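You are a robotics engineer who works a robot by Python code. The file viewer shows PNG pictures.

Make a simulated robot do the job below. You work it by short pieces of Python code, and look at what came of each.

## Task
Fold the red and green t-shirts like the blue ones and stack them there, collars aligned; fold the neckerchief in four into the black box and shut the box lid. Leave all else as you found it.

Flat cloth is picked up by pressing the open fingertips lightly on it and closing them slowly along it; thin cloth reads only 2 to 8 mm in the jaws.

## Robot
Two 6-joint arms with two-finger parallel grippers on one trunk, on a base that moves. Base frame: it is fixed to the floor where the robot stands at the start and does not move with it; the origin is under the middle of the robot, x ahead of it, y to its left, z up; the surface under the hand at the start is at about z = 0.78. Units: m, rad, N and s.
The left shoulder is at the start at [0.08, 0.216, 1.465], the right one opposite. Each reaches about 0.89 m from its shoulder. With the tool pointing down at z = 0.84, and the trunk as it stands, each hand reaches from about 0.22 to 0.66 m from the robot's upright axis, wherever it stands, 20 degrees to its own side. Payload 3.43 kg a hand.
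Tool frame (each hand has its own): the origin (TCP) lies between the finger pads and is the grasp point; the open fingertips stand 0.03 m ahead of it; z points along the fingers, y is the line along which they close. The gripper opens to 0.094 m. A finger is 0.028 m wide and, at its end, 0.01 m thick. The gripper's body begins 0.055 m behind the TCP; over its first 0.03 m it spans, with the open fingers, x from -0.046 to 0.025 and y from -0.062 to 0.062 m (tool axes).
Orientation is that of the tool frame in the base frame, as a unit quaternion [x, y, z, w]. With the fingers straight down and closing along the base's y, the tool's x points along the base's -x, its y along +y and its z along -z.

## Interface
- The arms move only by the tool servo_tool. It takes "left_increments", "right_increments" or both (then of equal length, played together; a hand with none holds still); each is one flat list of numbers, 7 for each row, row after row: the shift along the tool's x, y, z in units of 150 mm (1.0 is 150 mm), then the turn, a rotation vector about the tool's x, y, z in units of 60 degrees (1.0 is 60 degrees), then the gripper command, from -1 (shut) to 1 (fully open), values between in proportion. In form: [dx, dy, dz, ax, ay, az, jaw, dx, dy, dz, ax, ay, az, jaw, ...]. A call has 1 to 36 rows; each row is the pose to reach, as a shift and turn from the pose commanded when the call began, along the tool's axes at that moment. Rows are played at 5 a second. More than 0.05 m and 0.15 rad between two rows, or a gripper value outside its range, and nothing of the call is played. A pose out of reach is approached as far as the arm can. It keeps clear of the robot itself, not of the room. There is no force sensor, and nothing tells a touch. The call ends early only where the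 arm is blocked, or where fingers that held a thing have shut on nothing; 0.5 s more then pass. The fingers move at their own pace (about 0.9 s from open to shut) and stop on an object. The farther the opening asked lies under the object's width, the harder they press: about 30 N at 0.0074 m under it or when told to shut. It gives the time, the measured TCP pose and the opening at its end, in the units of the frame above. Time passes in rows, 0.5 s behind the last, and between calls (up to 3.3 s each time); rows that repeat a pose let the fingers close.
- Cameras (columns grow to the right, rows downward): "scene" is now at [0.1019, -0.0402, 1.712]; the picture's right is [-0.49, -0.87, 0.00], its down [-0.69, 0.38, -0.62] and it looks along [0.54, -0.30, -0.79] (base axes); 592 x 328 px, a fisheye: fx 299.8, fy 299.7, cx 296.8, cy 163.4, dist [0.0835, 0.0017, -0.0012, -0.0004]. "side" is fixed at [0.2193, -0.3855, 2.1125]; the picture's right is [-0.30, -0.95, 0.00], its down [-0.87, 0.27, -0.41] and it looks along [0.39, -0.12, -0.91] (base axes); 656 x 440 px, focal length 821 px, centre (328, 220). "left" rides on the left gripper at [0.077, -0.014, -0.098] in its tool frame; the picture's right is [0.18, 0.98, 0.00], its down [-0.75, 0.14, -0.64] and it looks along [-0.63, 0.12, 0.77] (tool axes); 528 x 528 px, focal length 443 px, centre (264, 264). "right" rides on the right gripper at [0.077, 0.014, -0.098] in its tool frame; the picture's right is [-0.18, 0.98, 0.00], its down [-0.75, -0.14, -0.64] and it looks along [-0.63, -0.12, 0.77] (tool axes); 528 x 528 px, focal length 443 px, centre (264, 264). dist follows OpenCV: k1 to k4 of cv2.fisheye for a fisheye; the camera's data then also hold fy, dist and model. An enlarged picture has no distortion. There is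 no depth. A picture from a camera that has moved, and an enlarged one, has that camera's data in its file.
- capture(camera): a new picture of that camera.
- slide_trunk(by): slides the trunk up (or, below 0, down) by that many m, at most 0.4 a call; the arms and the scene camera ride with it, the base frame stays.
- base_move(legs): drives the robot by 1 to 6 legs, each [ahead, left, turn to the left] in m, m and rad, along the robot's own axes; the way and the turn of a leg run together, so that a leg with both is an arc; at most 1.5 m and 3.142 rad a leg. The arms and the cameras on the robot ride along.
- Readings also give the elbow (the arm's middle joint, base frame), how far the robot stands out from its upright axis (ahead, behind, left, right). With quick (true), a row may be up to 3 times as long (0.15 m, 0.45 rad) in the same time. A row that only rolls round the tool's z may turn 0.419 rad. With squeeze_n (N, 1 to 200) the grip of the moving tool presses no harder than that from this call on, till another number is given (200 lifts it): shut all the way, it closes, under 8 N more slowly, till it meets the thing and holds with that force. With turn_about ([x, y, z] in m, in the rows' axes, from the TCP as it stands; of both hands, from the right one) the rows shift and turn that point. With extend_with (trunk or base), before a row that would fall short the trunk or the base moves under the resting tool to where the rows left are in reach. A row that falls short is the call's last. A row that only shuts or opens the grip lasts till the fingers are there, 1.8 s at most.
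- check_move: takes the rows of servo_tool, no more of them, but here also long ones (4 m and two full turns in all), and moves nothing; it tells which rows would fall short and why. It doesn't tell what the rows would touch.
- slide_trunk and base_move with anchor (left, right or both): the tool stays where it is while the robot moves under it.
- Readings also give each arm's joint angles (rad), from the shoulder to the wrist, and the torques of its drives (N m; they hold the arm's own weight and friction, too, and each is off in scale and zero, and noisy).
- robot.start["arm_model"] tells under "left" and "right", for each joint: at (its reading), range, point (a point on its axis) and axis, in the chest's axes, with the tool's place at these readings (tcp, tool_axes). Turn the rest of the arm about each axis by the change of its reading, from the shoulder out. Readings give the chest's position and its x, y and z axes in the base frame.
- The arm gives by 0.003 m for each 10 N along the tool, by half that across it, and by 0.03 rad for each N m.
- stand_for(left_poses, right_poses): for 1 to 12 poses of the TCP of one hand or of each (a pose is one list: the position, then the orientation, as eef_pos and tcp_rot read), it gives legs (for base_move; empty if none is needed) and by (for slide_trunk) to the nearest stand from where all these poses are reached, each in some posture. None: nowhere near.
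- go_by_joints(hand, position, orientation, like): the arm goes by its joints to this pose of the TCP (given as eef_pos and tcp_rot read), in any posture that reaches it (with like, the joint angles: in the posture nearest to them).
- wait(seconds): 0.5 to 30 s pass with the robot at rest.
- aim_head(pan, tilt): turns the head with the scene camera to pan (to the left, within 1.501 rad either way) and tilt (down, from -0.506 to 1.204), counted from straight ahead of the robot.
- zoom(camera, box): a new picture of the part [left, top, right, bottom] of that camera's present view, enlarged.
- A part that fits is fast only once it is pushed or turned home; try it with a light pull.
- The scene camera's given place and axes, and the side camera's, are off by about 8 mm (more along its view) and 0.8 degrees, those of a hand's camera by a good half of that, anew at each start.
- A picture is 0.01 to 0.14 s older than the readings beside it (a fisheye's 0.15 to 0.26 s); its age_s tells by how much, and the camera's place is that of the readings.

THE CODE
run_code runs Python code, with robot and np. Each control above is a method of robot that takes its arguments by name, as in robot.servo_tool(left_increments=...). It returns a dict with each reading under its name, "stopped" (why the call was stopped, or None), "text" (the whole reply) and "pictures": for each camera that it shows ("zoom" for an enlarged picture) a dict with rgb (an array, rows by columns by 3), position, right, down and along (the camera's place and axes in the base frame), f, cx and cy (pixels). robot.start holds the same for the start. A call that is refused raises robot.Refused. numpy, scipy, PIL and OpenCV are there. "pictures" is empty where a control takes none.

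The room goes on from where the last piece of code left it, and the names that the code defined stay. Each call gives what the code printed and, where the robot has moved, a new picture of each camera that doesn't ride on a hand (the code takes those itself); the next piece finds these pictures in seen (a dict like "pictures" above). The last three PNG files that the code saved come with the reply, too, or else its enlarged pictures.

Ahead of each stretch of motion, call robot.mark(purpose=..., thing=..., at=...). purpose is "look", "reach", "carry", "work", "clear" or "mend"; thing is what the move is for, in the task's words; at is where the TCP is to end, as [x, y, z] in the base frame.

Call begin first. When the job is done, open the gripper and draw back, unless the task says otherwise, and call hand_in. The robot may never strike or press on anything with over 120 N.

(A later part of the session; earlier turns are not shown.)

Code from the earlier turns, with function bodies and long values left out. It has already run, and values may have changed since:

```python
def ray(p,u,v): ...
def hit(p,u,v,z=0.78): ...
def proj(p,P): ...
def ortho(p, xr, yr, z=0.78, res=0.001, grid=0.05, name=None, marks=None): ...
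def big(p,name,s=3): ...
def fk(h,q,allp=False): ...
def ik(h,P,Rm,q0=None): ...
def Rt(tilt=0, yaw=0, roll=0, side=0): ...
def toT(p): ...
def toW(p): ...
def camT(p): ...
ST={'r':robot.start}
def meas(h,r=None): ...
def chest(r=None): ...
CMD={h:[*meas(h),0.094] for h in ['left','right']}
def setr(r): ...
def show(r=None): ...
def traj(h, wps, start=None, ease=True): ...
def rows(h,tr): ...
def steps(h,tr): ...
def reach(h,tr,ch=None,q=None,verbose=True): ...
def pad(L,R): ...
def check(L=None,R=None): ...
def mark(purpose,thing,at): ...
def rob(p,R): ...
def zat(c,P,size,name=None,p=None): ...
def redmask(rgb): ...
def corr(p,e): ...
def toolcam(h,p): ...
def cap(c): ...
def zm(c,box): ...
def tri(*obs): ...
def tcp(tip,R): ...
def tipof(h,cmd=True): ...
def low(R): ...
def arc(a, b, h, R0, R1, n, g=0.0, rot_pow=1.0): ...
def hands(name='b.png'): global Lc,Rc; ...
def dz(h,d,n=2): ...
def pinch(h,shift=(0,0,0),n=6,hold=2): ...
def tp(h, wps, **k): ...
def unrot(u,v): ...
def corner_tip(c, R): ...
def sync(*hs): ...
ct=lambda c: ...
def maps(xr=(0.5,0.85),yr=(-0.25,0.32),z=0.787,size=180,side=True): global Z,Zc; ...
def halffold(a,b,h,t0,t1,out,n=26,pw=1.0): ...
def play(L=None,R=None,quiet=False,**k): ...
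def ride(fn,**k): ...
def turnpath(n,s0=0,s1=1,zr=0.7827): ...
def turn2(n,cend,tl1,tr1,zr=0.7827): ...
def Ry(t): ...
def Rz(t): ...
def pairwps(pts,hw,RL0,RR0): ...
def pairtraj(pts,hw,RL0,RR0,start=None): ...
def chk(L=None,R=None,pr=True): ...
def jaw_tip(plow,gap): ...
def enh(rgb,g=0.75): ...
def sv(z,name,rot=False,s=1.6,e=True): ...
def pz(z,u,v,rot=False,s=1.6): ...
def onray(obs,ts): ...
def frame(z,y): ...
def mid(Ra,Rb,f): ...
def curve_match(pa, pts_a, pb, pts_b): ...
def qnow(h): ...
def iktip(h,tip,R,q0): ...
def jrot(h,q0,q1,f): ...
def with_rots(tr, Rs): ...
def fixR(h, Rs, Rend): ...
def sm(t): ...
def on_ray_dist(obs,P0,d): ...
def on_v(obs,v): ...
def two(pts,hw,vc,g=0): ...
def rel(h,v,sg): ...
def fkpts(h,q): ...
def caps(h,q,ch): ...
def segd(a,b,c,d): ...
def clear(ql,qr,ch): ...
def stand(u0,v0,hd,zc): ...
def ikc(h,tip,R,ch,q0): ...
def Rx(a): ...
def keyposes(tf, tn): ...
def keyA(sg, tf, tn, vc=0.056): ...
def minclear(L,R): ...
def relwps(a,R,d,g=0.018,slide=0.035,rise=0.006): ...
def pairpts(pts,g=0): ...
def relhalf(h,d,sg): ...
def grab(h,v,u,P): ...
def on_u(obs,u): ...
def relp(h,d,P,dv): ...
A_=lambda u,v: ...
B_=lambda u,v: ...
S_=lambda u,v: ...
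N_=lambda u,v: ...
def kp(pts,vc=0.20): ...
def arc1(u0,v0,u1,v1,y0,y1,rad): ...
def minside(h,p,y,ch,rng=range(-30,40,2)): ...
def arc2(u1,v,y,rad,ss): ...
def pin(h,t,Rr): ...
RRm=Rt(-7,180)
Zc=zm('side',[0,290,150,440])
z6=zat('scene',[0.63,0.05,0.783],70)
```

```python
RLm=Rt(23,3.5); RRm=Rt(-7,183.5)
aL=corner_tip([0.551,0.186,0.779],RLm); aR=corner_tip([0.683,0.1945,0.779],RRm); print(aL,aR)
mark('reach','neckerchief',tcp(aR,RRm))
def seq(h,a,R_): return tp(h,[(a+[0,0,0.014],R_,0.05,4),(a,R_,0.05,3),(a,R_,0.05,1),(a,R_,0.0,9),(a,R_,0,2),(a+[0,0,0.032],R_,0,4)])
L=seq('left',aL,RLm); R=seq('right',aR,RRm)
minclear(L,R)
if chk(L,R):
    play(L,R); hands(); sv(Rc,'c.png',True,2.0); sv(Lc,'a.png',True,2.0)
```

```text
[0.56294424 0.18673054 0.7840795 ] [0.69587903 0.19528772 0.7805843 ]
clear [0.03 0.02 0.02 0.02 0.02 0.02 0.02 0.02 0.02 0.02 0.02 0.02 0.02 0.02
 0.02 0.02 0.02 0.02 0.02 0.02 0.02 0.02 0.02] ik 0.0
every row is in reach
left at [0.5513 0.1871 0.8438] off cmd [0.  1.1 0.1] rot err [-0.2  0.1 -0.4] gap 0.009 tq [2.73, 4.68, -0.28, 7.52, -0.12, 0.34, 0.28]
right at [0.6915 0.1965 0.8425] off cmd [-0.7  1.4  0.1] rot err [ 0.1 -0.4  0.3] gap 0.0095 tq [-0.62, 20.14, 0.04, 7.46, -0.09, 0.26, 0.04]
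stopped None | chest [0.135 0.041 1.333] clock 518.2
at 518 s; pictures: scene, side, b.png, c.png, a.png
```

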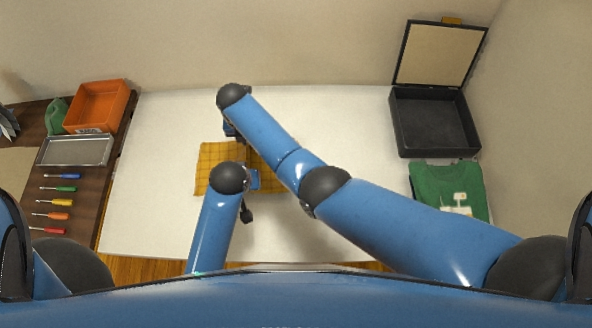

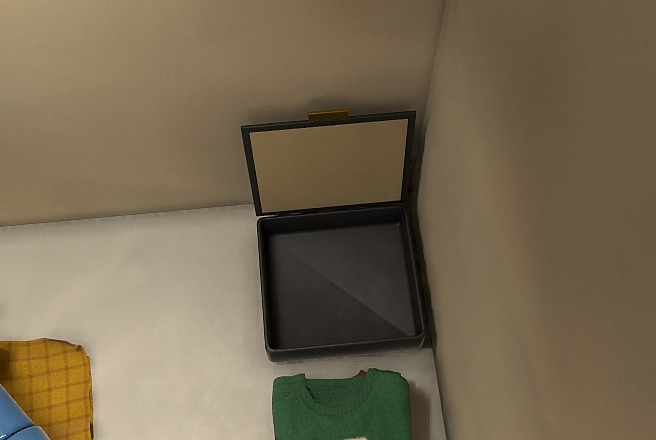

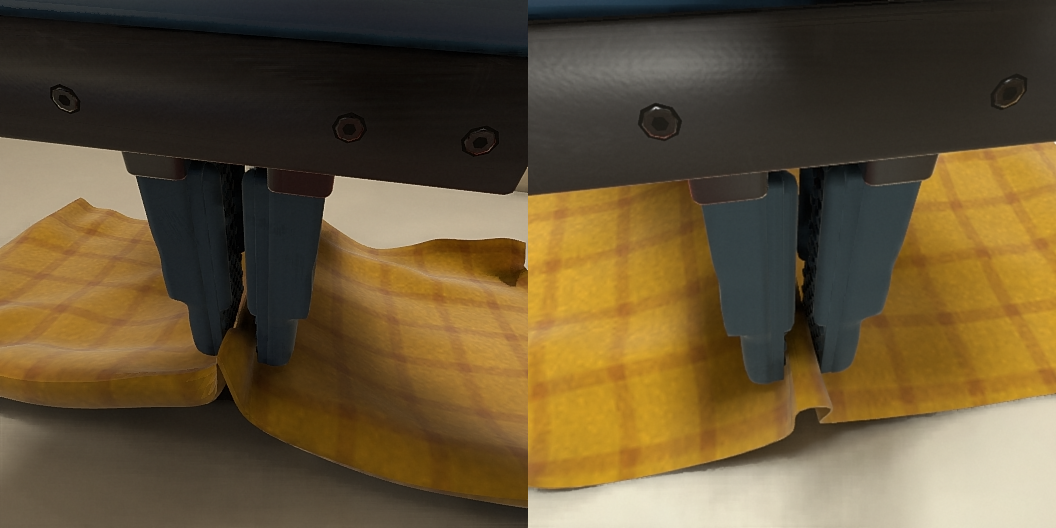

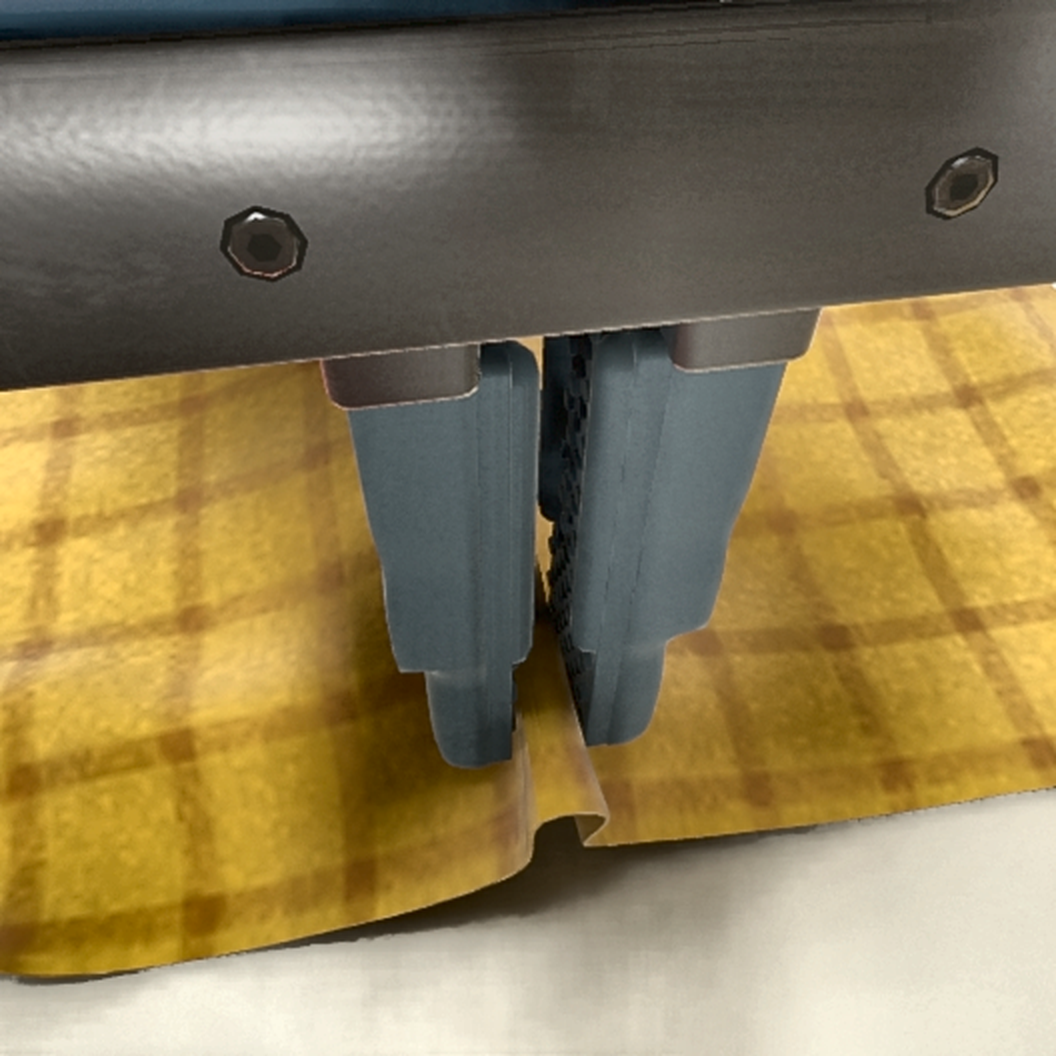

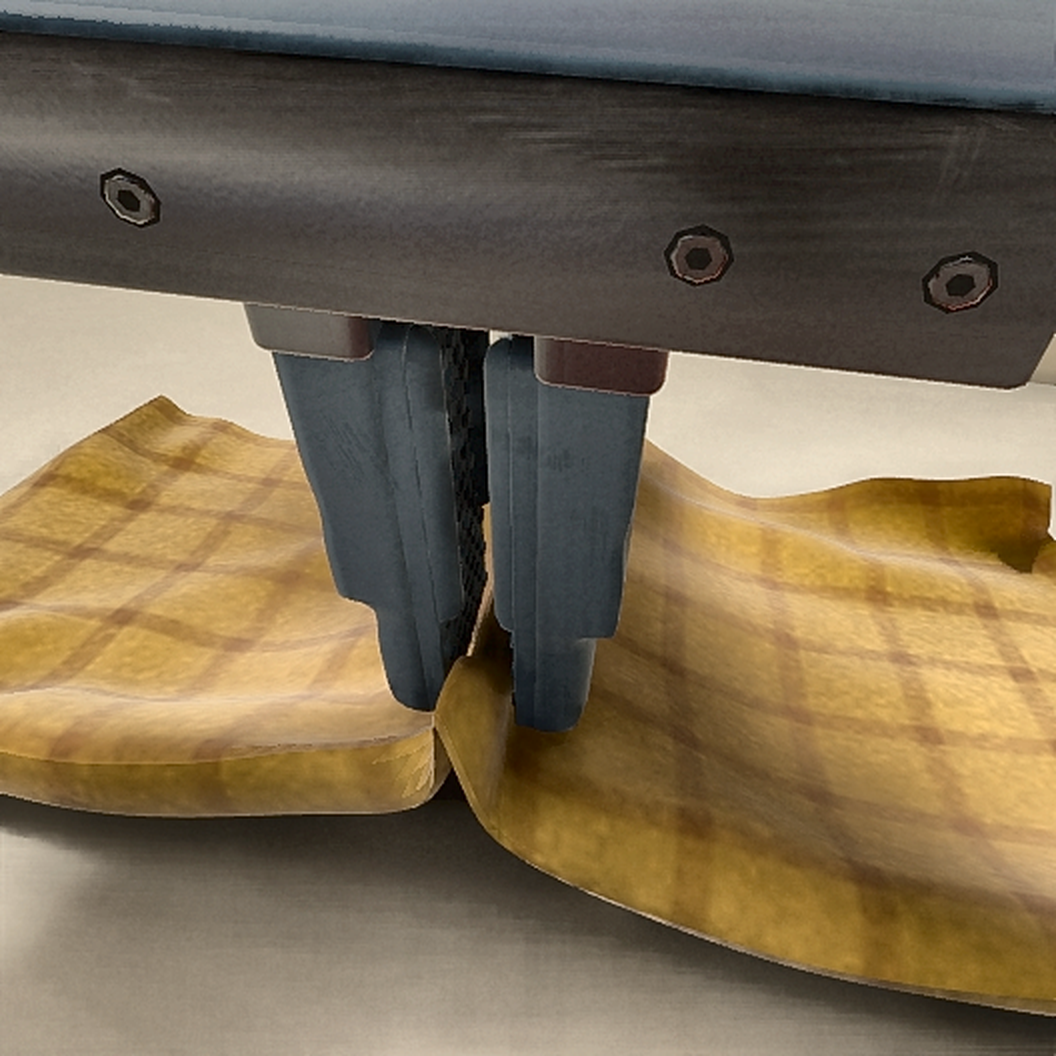

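```python
mark('work','neckerchief',tcp(aR+[0,0,0.085],RRm))
L=tp('left',[(aL+[0,0,0.082],RLm,0,4)]); R=tp('right',[(aR+[0,0,0.085],RRm,0,4)])
play(L,R); hands(); sv(Rc,'c.png',True,2.0); sv(Lc,'a.png',True,2.0)
```

```text
left at [0.5508 0.1876 0.8937] off cmd [-0.5  1.6  0. ] rot err [-0.2  0.1 -0.4] gap 0.009 tq [2.45, 5.12, -0.02, 6.74, -0.11, 0.22, 0.16]
right at [0.6917 0.1965 0.8954] off cmd [-0.5  1.5  0. ] rot err [ 0.1 -0.4  0.3] gap 0.0095 tq [-0.58, 20.11, -0.11, 7.51, -0.05, 0.18, 0.02]
stopped None | chest [0.135 0.041 1.333] clock 519.4
at 520 s; pictures: scene, side, b.png, c.png, a.png
```

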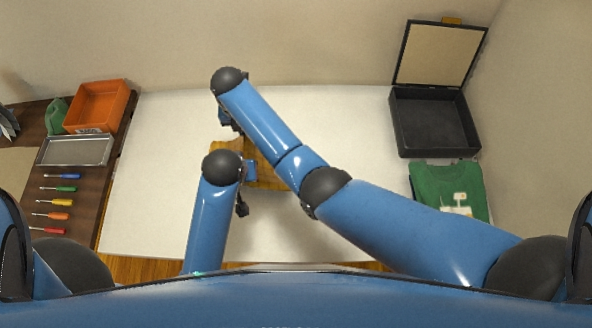

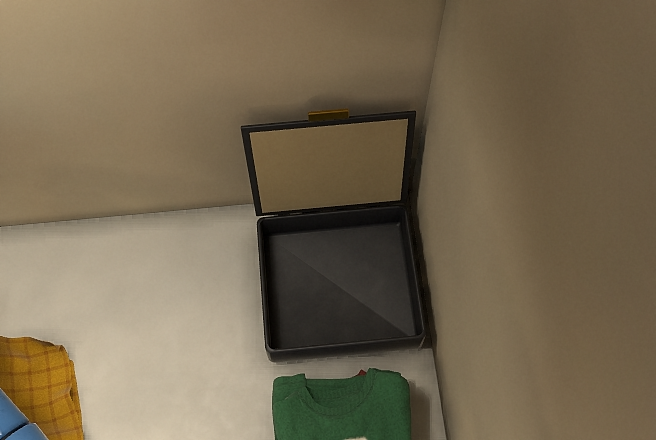

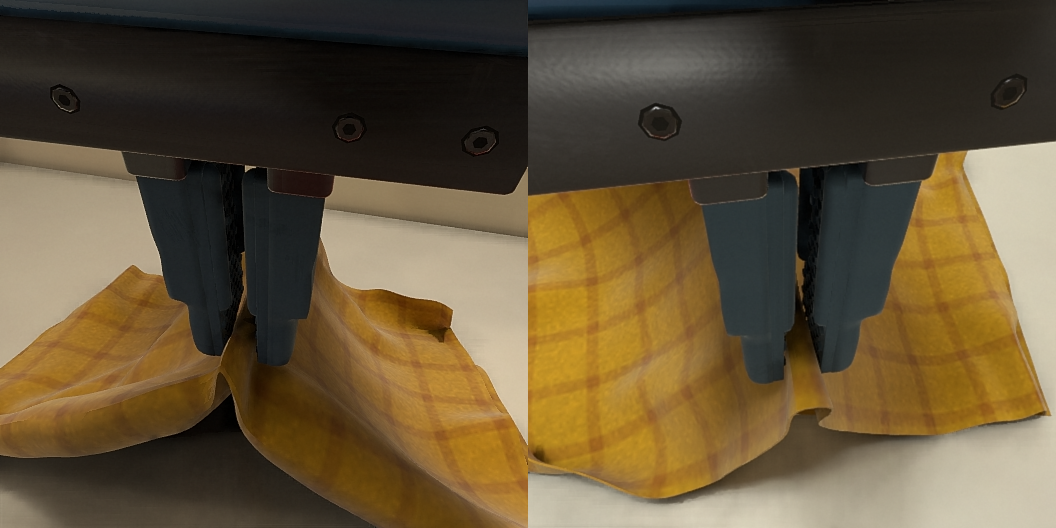

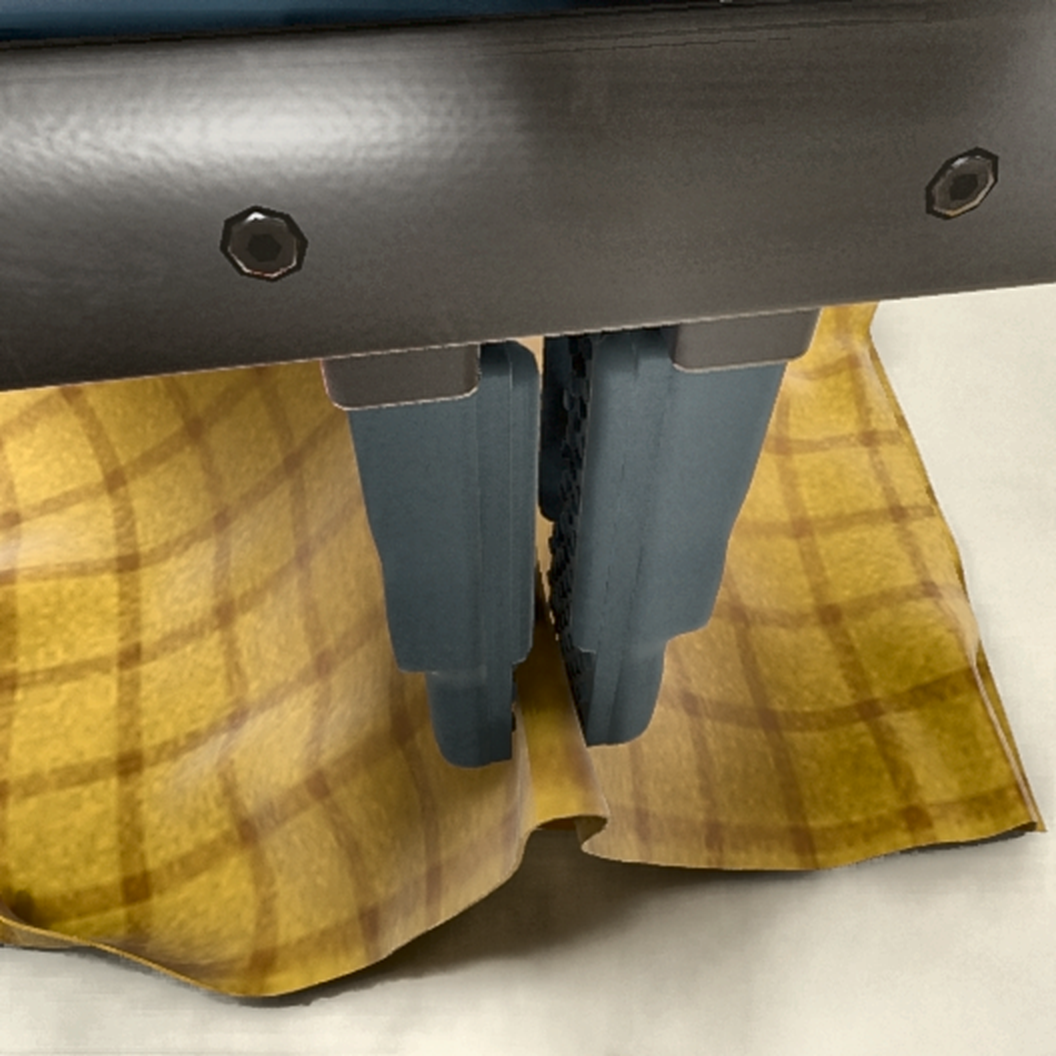

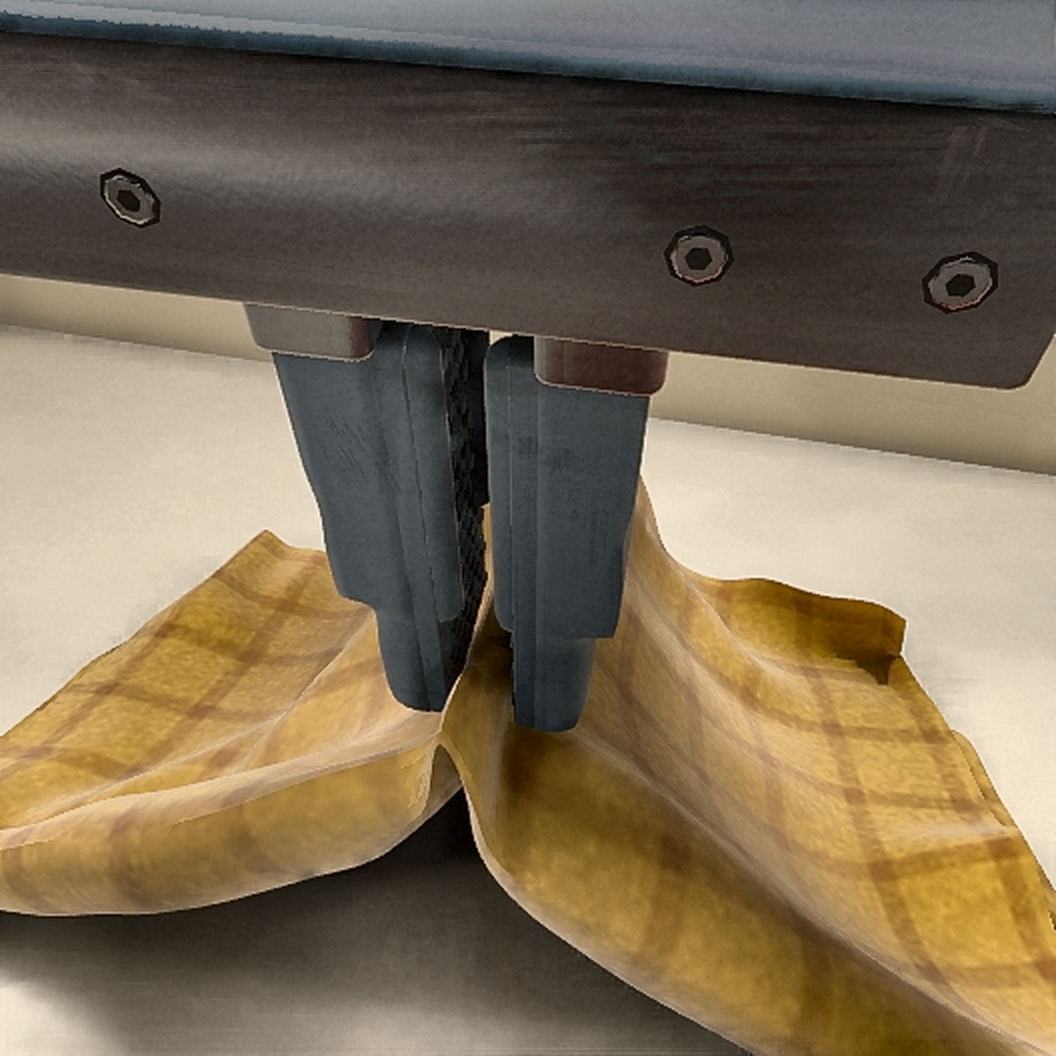

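```python
hw=np.linalg.norm((aR-aL)[:2])/2; print(hw)
def pose2(c,psi,tau,ll,lr,hw_=None):
    h_=hw_ or hw; d=Rz(psi)@np.array([0,h_,0]); M=Ry(tau)@Rz(psi)
    return (np.array(c)+d,M@Rt(ll,-90)),(np.array(c)-d,M@Rt(-lr,90))
def path2(pts):
    Lw=[];Rw=[]
    for c,psi,tau,ll,lr,n in pts:
        (a,A),(b,B)=pose2(c,psi,tau,ll,lr); Lw.append((a,A,0,n)); Rw.append((b,B,0,n))
    return tp('left',Lw),tp('right',Rw)
def test(c,psi,tau,ll,lr,ch,q=None):
    (a,A),(b,B)=pose2(c,psi,tau,ll,lr); q=q or (qnow('left'),qnow('right'))
    ql,e1=ikc('left',a,A,ch,q[0]); qr,e2=ikc('right',b,B,ch,q[1])
    print(np.round(c,3),psi,tau,'|',np.round(ql,2),round(e1,4),'|',np.round(qr,2),round(e2,4),'clear',round(clear(ql,qr,ch),3)); return ql,qr
ch=chest(); q=None
c0=(aL+aR)/2
for c,psi,tau,ll,lr in [([c0[0],c0[1],0.865],93.5,0,23,7),([0.635,0.19,0.93],90,3,23,7),([0.645,0.17,0.98],75,8,21,7),([0.67,0.10,1.03],50,16,17,8),([0.71,0.0,1.06],25,24,13,10),([0.74,-0.09,1.07],8,28,10,12),([0.755,-0.165,1.07],0,30,10,12)]:
    q=test(c,psi,tau,ll,lr,ch,q)
print()
ch2=stand(0.14,-0.17,0,1.333)
for c,tau in [([0.76,-0.378,1.07],30),([0.83,-0.378,1.02],28),([0.855,-0.378,0.96],26),([0.82,-0.378,0.905],22),([0.76,-0.378,0.85],18),([0.70,-0.378,0.805],15)]:
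    q=test(c,0,tau,10,12,ch2,q)
```

```text
0.0666049615928017
[0.629 0.191 0.865] 93.5 0 | [-0.28 -0.19  0.    2.23 -0.13 -1.66  0.31] 0.0 | [-0.68  0.71  0.    1.03 -0.07 -1.64 -2.53] 0.0 clear 0.012
[0.635 0.19  0.93 ] 90 3 | [-0.26 -0.13  0.    2.38 -0.12 -1.81  0.21] 0.0 | [-0.68  0.72  0.    1.21 -0.11 -1.79 -2.49] 0.0 clear 0.012
[0.645 0.17  0.98 ] 75 8 | [-0.18 -0.04  0.    2.46  0.01 -1.93 -0.08] 0.0 | [-0.66  0.68  0.    1.43 -0.19 -1.92 -2.3 ] 0.0 clear 0.026
[0.67 0.1  1.03] 50 16 | [-0.23  0.15  0.    2.41  0.08 -1.99 -0.44] 0.0073 | [-0.54  0.58  0.    1.75 -0.31 -1.99 -2.06] 0.0076 clear 0.034
[0.71 0.   1.06] 25 24 | [-0.4   0.4   0.    2.15  0.   -1.99 -0.78] 0.003 | [-0.35  0.51  0.    1.95 -0.35 -1.99 -1.85] 0.0075 clear 0.027
[ 0.74 -0.09  1.07] 8 28 | [-0.54  0.6   0.    1.84 -0.11 -1.9  -1.  ] 0.0 | [-0.16  0.5   0.    2.01 -0.32 -1.99 -1.7 ] 0.0037 clear 0.016
[ 0.755 -0.165  1.07 ] 0 30 | [-0.64  0.72  0.    1.58 -0.16 -1.77 -1.05] 0.0 | [ 0.02  0.51  0.    2.   -0.22 -1.97 -1.67] 0.0 clear 0.019

[ 0.76  -0.378  1.07 ] 0 30 | [-0.64  0.72  0.    1.57 -0.16 -1.77 -1.05] 0.0 | [ 0.02  0.51  0.    2.   -0.21 -1.97 -1.68] 0.0 clear 0.019
[ 0.83  -0.378  1.02 ] 0 28 | [-0.56  0.83  0.    1.2  -0.1  -1.53 -1.07] 0.0 | [ 0.02  0.59  0.    1.66 -0.2  -1.75 -1.63] 0.0 clear 0.019
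[ 0.855 -0.378  0.96 ] 0 26 | [-0.54  0.88  0.    0.92 -0.07 -1.32 -1.08] 0.0 | [ 0.02  0.6   0.    1.44 -0.2  -1.59 -1.59] 0.0 clear 0.019
[ 0.82  -0.378  0.905] 0 22 | [-0.55  0.79  0.    0.94 -0.05 -1.32 -1.05] 0.0 | [ 0.02  0.5   0.    1.46 -0.2  -1.57 -1.59] 0.0 clear 0.019
[ 0.76  -0.378  0.85 ] 0 18 | [-0.59  0.64  0.    1.06 -0.03 -1.35 -1.  ] 0.0 | [ 0.02  0.34  0.    1.55 -0.2  -1.57 -1.59] 0.0 clear 0.019
[ 0.7   -0.378  0.805] 0 15 | [-0.65  0.5   0.    1.17 -0.01 -1.36 -0.95] 0.0 | [ 0.02  0.19  0.    1.63 -0.2  -1.56 -1.59] 0.0 clear 0.019
at 520 s; pictures: none, as the robot has not moved
```

```python
pts=[([0.633,0.19,0.93],91,3,23,7,3),([0.645,0.17,0.98],76,10,21,7,4),([0.675,0.10,1.025],50,19,17,8,5),([0.715,0.0,1.05],25,26,13,10,5),([0.745,-0.09,1.055],8,30,11,11,4),([0.76,-0.16,1.055],0,31,10,11,4)]
L,R=path2(pts); minclear(L,R)
if chk(L,R):
    mark('carry','neckerchief',R[-1][0])
    play(L,R); hands()
    z=zat('scene',[0.76,-0.16,0.97],110); sv(z,'a.png'); z2=zat('side',[0.76,-0.16,0.97],260); sv(z2,'c.png')
```

```text
clear [0.01 0.01 0.01 0.01 0.02 0.02 0.02 0.03 0.03 0.03 0.03 0.03 0.03 0.03
 0.03 0.03 0.03 0.03 0.03 0.02 0.02 0.02 0.02 0.02 0.02] ik 0.0
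every row is in reach
left at [ 0.7443 -0.0859  1.0815] off cmd [-0.5  2.3  1.2] rot err [-0.6  0.1 -0.2] gap 0.009 tq [2.84, 20.41, 0.22, 6.86, 0.0, 0.35, 0.21]
right at [ 0.7471 -0.2186  1.0803] off cmd [2.3 2.3 0.1] rot err [ 0.  -0.2  0.2] gap 0.009 tq [-0.78, 15.38, 0.01, 6.7, -0.16, 0.61, -0.03]
stopped None | chest [0.135 0.041 1.333] clock 525.1
at 527 s; pictures: scene, side, b.png, a.png, c.png
```

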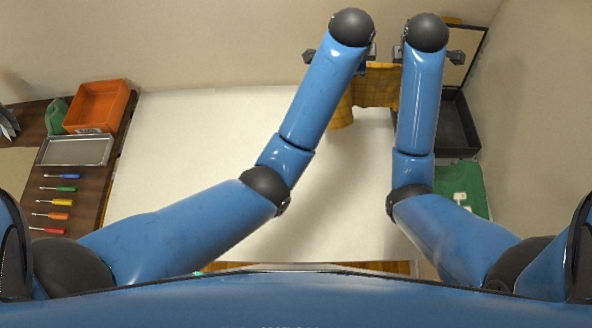

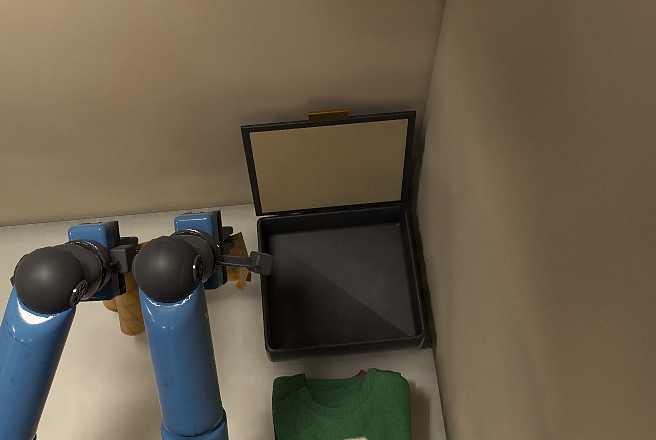

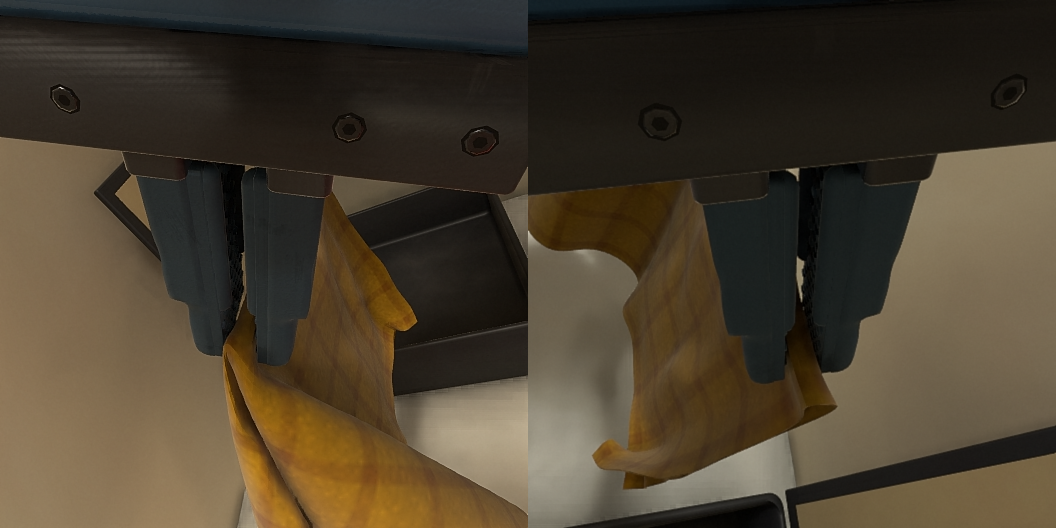

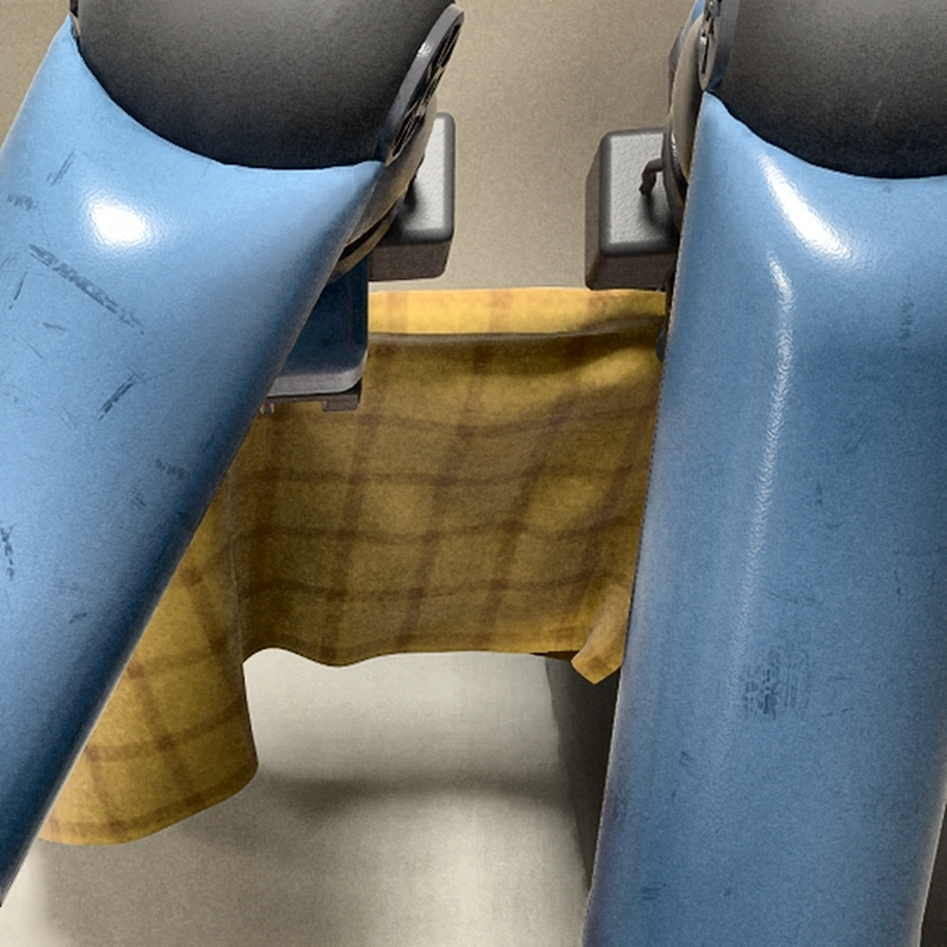

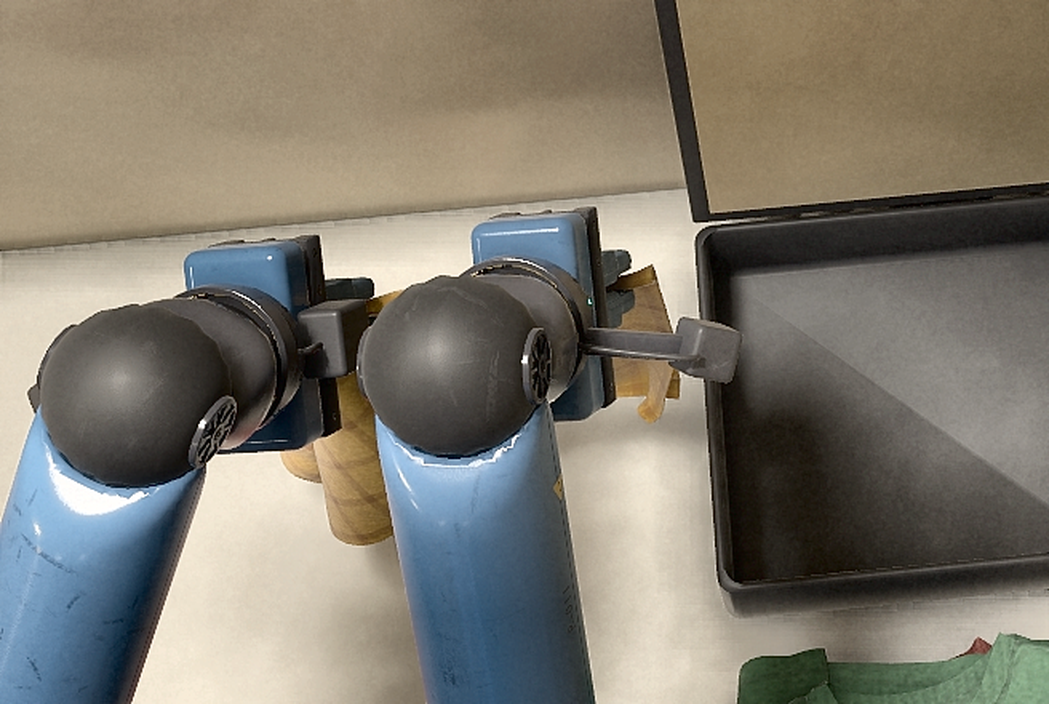

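```python
zr=zm('right',[330,10,490,170]); sv(zr,'a.png',True,1.8)
zs=zat('scene',[0.73,-0.09,0.92],70); sv(zs,'b.png')
zd=zat('side',[0.73,-0.15,0.92],150); sv(zd,'c.png')
```

```text
at 527 s; pictures: a.png, b.png, c.png
```

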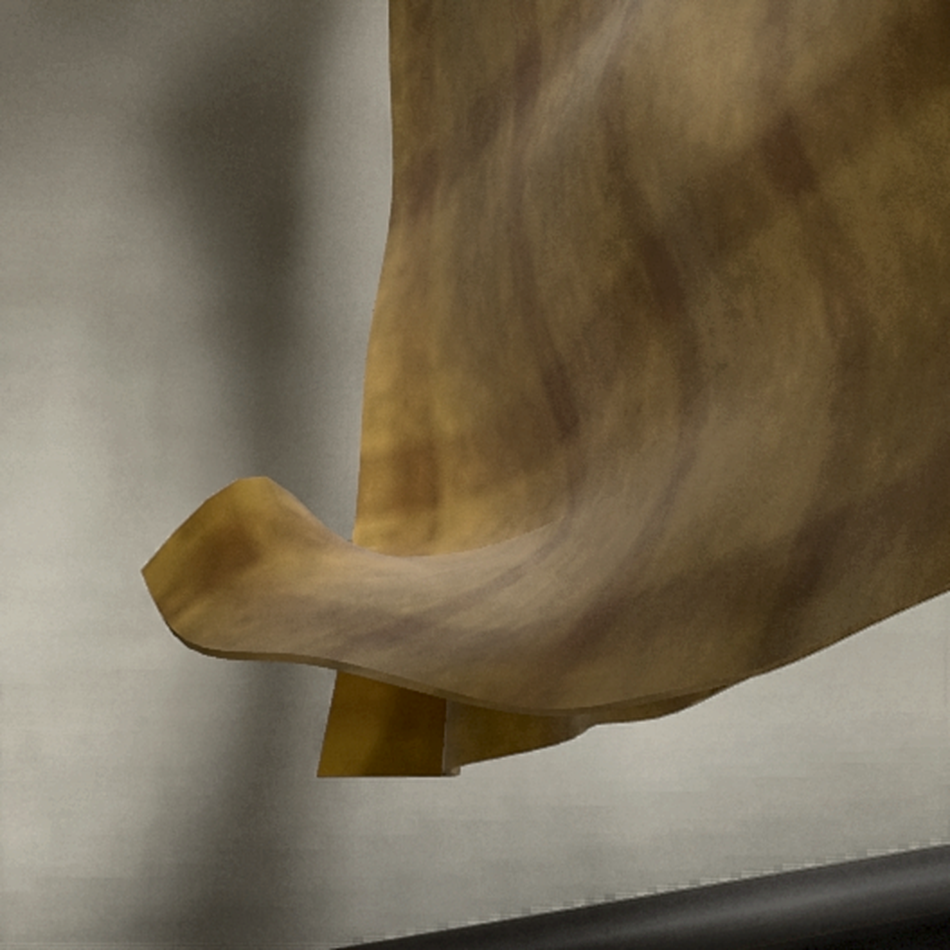

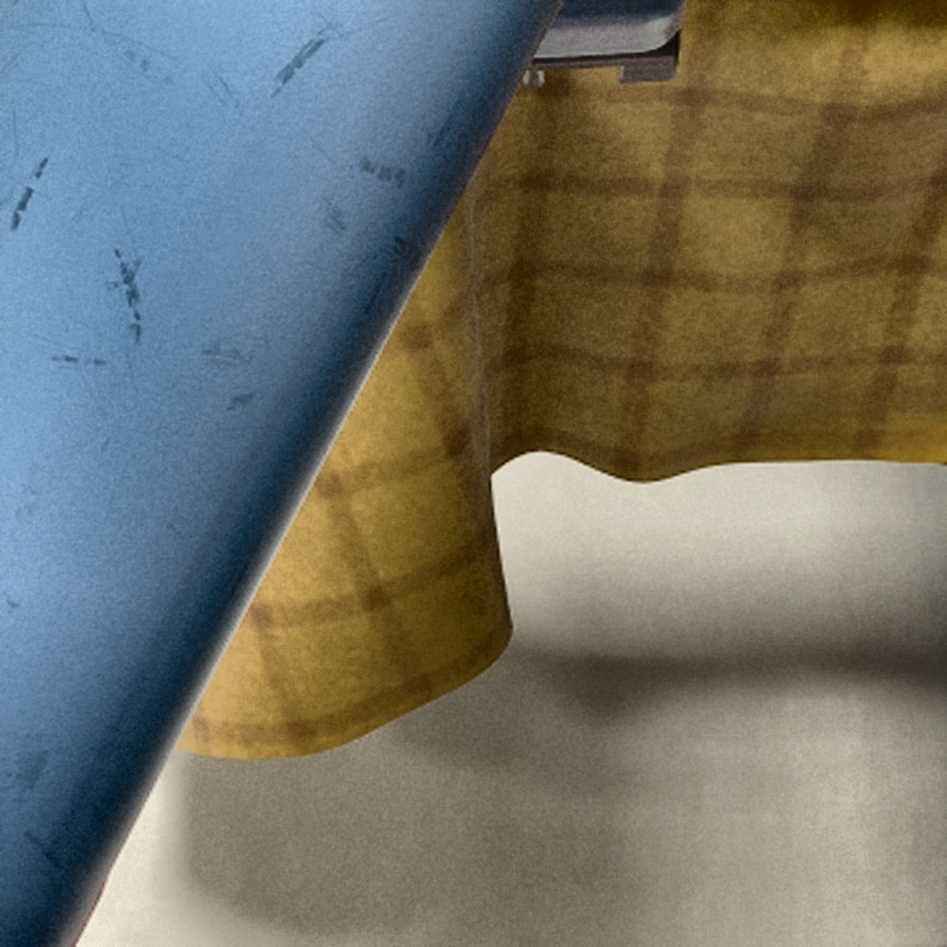

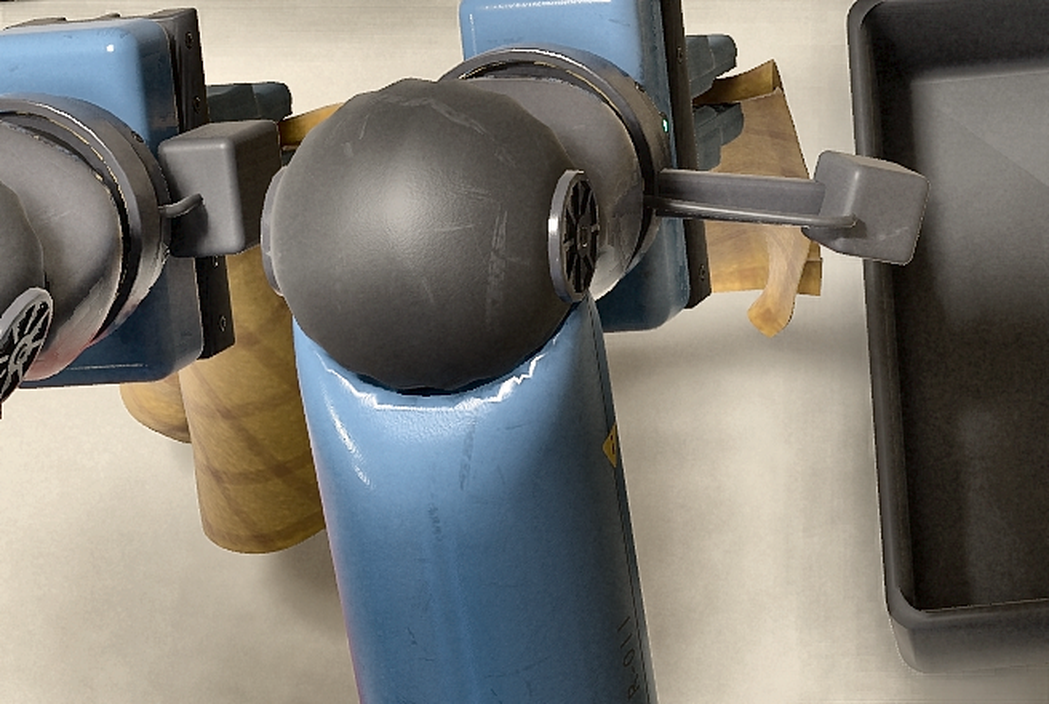

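```python
tl=tipof('left'); tr_=tipof('right'); print(tl,tr_)
def onsphere(obs,C,r):
    p,u,v=obs; d=ray(p,u,v); d=d/np.linalg.norm(d); o=np.array(p['position']); b=d@(o-C); c=(o-C)@(o-C)-r*r; D=b*b-c
    return None if D<0 else [(o+t*d).round(3) for t in (-b-np.sqrt(D),-b+np.sqrt(D))]
print('near cone tri',tri(pz(zs,280,757),pz(zd,262,553)))
print('near cone R',tri(pz(zs,490,668),pz(Rc,560-528,250,True,1)))
for a_,b_ in [(180,748),(280,757),(420,705),(512,635),(540,452),(640,482),(800,462)]: print((a_,b_),onsphere(pz(zs,a_,b_),tl,0.165))
for a_,b_ in [(205,535),(270,553),(125,400),(150,430),(185,442)]: print('side',(a_,b_),onsphere(pz(zd,a_,b_),tl,0.165))
print('curl',tri(pz(zr,143,570,True,1.8),pz(zd,772,338)))
print('corner',tri(pz(zr,318,776,True,1.8),pz(zd,821,295)))
print('top right',tri(pz(Rc,836-528,406,True,1),pz(zd,774,60)))
print(ST['r']['text'])
```

```text
[ 0.76       -0.09339504  1.055     ] [ 0.76       -0.22660496  1.055     ]
near cone tri (array([ 0.687 , -0.0527,  0.874 ]), [1.9, 1.9])
near cone R (array([ 0.7111, -0.0994,  0.8829]), [3.5, 3.5])
(180, 748) None
(280, 757) None
(420, 705) [array([ 0.602, -0.058,  1.023]), array([ 0.676, -0.078,  0.914])]
(512, 635) [array([ 0.597, -0.07 ,  1.053]), array([ 0.705, -0.103,  0.9  ])]
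(540, 452) [array([ 0.603, -0.068,  1.097]), array([ 0.764, -0.116,  0.892])]
(640, 482) [array([ 0.6  , -0.085,  1.093]), array([ 0.751, -0.138,  0.896])]
(800, 462) [array([ 0.601, -0.111,  1.096]), array([ 0.746, -0.172,  0.91 ])]
side (205, 535) [array([ 0.612, -0.096,  1.128]), array([ 0.679, -0.046,  0.919])]
side (270, 553) [array([ 0.608, -0.111,  1.118]), array([ 0.671, -0.067,  0.919])]
side (125, 400) [array([ 0.638, -0.084,  1.166]), array([ 0.73 , -0.017,  0.912])]
side (150, 430) [array([ 0.632, -0.088,  1.158]), array([ 0.719, -0.025,  0.91 ])]
side (185, 442) [array([ 0.629, -0.097,  1.155]), array([ 0.715, -0.036,  0.907])]
curl (array([ 0.7327, -0.2298,  0.9073]), [0.4, 0.4])
corner (array([ 0.7497, -0.2465,  0.8983]), [0.7, 0.7])
top right (array([ 0.7627, -0.2487,  1.0661]), [1.0, 1.0])
clock: 525.1
left_eef_pos: [0.711, -0.2363, 1.0815]
left_tcp_rot: [0.76, 0.587, 0.098, 0.262]
left_finger_gap: 0.009
left_joint angles: [-0.621, 0.688, 0.0, 1.59, -0.147, -1.726, -1.063]
left_joint torques: [2.84, 20.41, 0.22, 6.86, 0.0, 0.35, 0.21]
left_elbow: [0.437, 0.017, 1.077]
right_eef_pos: [0.6866, -0.3668, 1.0803]
right_tcp_rot: [-0.586, 0.759, -0.266, 0.098]
right_finger_gap: 0.009
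right_joint angles: [0.012, 0.478, 0.0, 1.984, -0.197, -1.909, -1.649]
right_joint torques: [-0.78, 15.38, 0.01, 6.7, -0.16, 0.61, -0.03]
right_elbow: [0.369, -0.258, 1.029]
left joints allow a turn about the tool's z of: [1.92, -2.443]
right joints allow a turn about the tool's z of: [4.538, -1.222]
trunk travel left (down, up): [-0.665, 0.175]
robot x, y, heading: [0.1414, 0.0119, -0.201]
stands out: [0.64, 0.36, 0.35, 0.34]
chest position: [0.1403, 0.0121, 1.3334]
chest axes: [[0.9791, -0.2036, -0.0004], [0.2036, 0.9791, -0.0001], [0.0004, 0.0, 1.0]]
head pan, tilt: [0.002, 1.098]
at 527 s; pictures: none, as the robot has not moved
```

```python
pR,RRn=meas('right')
def on_tool(obs,p,R,ax,val):
    pic,u,v=obs; d=R.T@ray(pic,u,v); o=R.T@(np.array(pic['position'])-p); t=(val-o[ax])/d[ax]; return (o+t*d).round(3)
S=cap('scene'); zc=zat('scene',pR+RRn@np.array([0.085,0,-0.11]),60); sv(zc,'a.png')
for a_,b_ in [(930,180),(910,262),(830,152)]:
    print([on_tool(pz(zd,a_,b_),pR,RRn,2,zz) for zz in (-0.10,-0.12,-0.135)])
print(np.array(proj(zd,pR+RRn@np.array([0.077,0.014,-0.098])))*1.6, np.array(proj(zc,pR+RRn@np.array([0.077,0.014,-0.098])))*1.6)
for u0,zc_ in [(0.14,1.333),(0.16,1.333),(0.16,1.30)]:
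    ch2=stand(u0,-0.17,0,zc_); q=None; print(u0,zc_)
    for c,tau in [([0.77,-0.378,1.05],30),([0.76,-0.378,0.96],20),([0.68,-0.378,0.955],22),([0.76,-0.378,0.88],20),([0.83,-0.378,0.822],22)]:
        q=test(c,0,tau,23,12,ch2,q)
```

```text
[array([ 0.097,  0.013, -0.1  ]), array([ 0.102,  0.009, -0.12 ]), array([ 0.106,  0.007, -0.135])]
[array([ 0.09 ,  0.034, -0.1  ]), array([ 0.095,  0.03 , -0.12 ]), array([ 0.098,  0.028, -0.135])]
[array([ 0.071,  0.004, -0.1  ]), array([ 0.076,  0.   , -0.12 ]), array([ 0.08 , -0.002, -0.135])]
[856.26383369 188.35052113] [368.18443349 614.16478298]
0.14 1.333
[ 0.77  -0.378  1.05 ] 0 30 | [-0.54  0.64  0.    1.62  0.1  -1.61 -1.1 ] 0.0 | [ 0.02  0.49  0.    1.95 -0.21 -1.91 -1.66] 0.0 clear 0.051
[ 0.76  -0.378  0.96 ] 0 20 | [-0.52  0.6   0.    1.43  0.18 -1.54 -1.08] 0.0 | [ 0.02  0.43  0.    1.78 -0.21 -1.84 -1.65] 0.0 clear 0.051
[ 0.68  -0.378  0.955] 0 22 | [-0.61  0.4   0.    1.74  0.12 -1.61 -1.  ] 0.0 | [ 0.03  0.21  0.    2.08 -0.21 -1.9  -1.66] 0.0 clear 0.051
[ 0.76  -0.378  0.88 ] 0 20 | [-0.52  0.54  0.    1.27  0.19 -1.32 -1.13] 0.0 | [ 0.02  0.34  0.    1.64 -0.2  -1.62 -1.6 ] 0.0 clear 0.051
[ 0.83  -0.378  0.822] 0 22 | [-0.46  0.79  0.    0.64  0.25 -0.93 -1.28] 0.0 | [ 0.02  0.49  0.    1.2  -0.21 -1.31 -1.54] 0.0 clear 0.051
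0.16 1.333
[ 0.77  -0.378  1.05 ] 0 30 | [-0.56  0.6   0.    1.69  0.09 -1.65 -1.08] 0.0 | [ 0.02  0.45  0.    2.03 -0.21 -1.94 -1.67] 0.0 clear 0.051
[ 0.76  -0.378  0.96 ] 0 20 | [-0.54  0.55  0.    1.51  0.18 -1.57 -1.06] 0.0 | [ 0.02  0.38  0.    1.85 -0.21 -1.87 -1.66] 0.0 clear 0.051
[ 0.68  -0.378  0.955] 0 22 | [-0.64  0.36  0.    1.81  0.11 -1.63 -0.98] 0.0 | [ 0.03  0.16  0.    2.15 -0.21 -1.91 -1.67] 0.0 clear 0.051
[ 0.76  -0.378  0.88 ] 0 20 | [-0.54  0.49  0.    1.36  0.18 -1.36 -1.1 ] 0.0 | [ 0.02  0.29  0.    1.72 -0.2  -1.65 -1.61] 0.0 clear 0.051
[ 0.83  -0.378  0.822] 0 22 | [-0.48  0.69  0.    0.82  0.22 -1.01 -1.24] 0.0 | [ 0.02  0.43  0.    1.31 -0.21 -1.35 -1.54] 0.0 clear 0.051
0.16 1.3
[ 0.77  -0.378  1.05 ] 0 30 | [-0.56  0.66  0.    1.71  0.09 -1.73 -1.08] 0.0 | [ 0.02  0.5   0.    2.05 -0.22 -1.99 -1.69] 0.0067 clear 0.05
[ 0.76  -0.378  0.96 ] 0 20 | [-0.54  0.59  0.    1.56  0.18 -1.65 -1.05] 0.0 | [ 0.02  0.43  0.    1.89 -0.22 -1.96 -1.68] 0.0 clear 0.051
[ 0.68  -0.378  0.955] 0 22 | [-0.64  0.41  0.    1.85  0.11 -1.72 -0.97] 0.0 | [ 0.03  0.21  0.    2.2  -0.22 -1.99 -1.69] 0.0049 clear 0.051
[ 0.76  -0.378  0.88 ] 0 20 | [-0.54  0.51  0.    1.43  0.18 -1.45 -1.08] 0.0 | [ 0.02  0.32  0.    1.78 -0.2  -1.74 -1.63] 0.0 clear 0.051
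[ 0.83  -0.378  0.822] 0 22 | [-0.48  0.67  0.    0.96  0.21 -1.12 -1.21] 0.0 | [ 0.02  0.44  0.    1.39 -0.2  -1.45 -1.56] 0.0 clear 0.051
at 527 s; pictures: a.png
```

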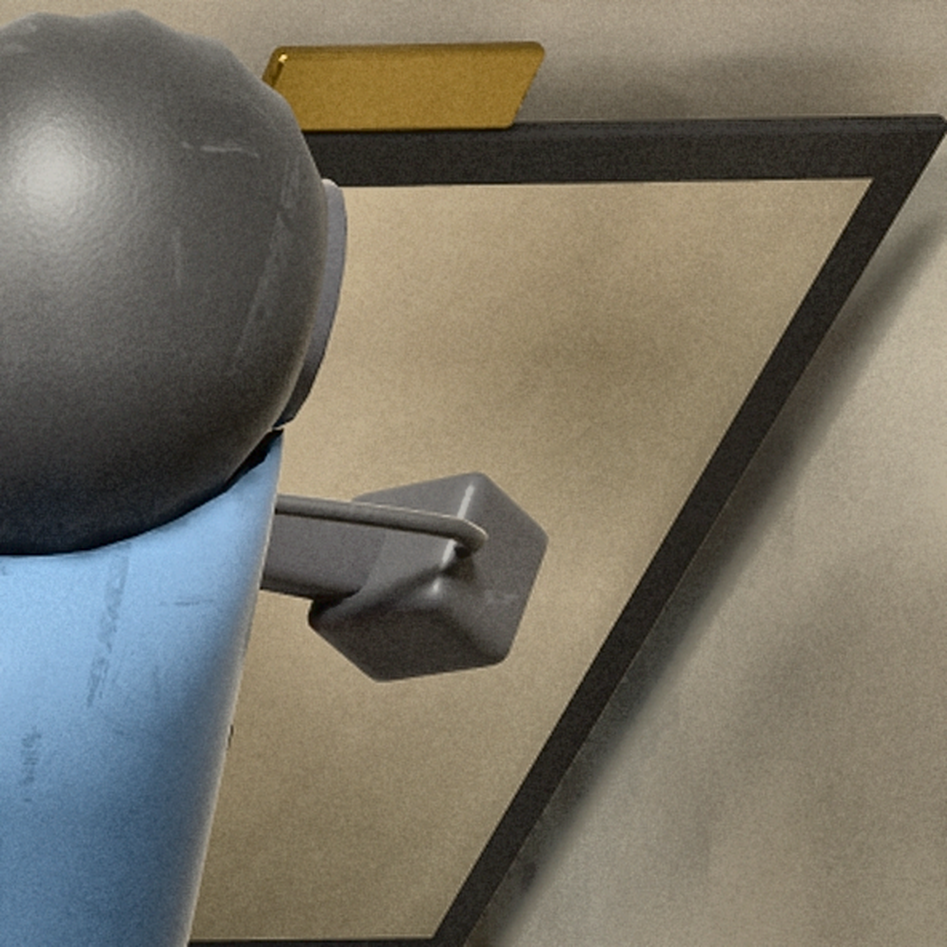

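```python
mark('carry','neckerchief',tcp([0.77,-0.44,1.02],CMD['right'][1]))
ride(robot.base_move,legs=[[0.008,-0.206,0.0]]); show()
print(tipof('left'),tipof('right'))
L,R=path2([([0.768,-0.376,1.025],0,26,24,13,6)])
minclear(L,R)
if chk(L,R):
    play(L,R); hands()
    z=zat('scene',[0.75,-0.38,0.92],110); sv(z,'a.png'); zd=zat('side',[0.75,-0.38,0.87],230); sv(zd,'c.png')
```

```text
left at [ 0.7523 -0.2963  1.0813] off cmd [0. 0. 0.] rot err [-0.5  0.2 -0.3] gap 0.009 tq [2.86, 21.1, -0.19, 6.78, -0.04, 0.34, 0.24]
right at [ 0.7547 -0.429   1.0807] off cmd [0. 0. 0.] rot err [-0.1 -0.2  0.2] gap 0.009 tq [-0.89, 15.29, -0.18, 6.29, -0.15, 0.66, -0.01]
stopped None | chest [ 0.143 -0.169  1.333] clock 529.7
[ 0.76751917 -0.30150906  1.05597329] [ 0.76986366 -0.43473873  1.05545208]
clear [0.03 0.03 0.04 0.04 0.05 0.05] ik 0.0
every row is in reach
left at [ 0.7554 -0.2973  1.0502] off cmd [-0.6 -0.1  0.6] rot err [-0.7 -0.1 -0.3] gap 0.009 tq [2.15, 20.0, -0.31, 7.02, 0.17, 0.37, 0.3]
right at [ 0.7549 -0.4361  1.0521] off cmd [-0.3 -0.3  0.8] rot err [ 0.1 -0.2  0.1] gap 0.009 tq [-0.49, 15.43, -0.12, 6.41, -0.16, 0.55, 0.0]
stopped None | chest [ 0.143 -0.168  1.333] clock 532.3
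at 533 s; pictures: scene, side, b.png, a.png, c.png
```

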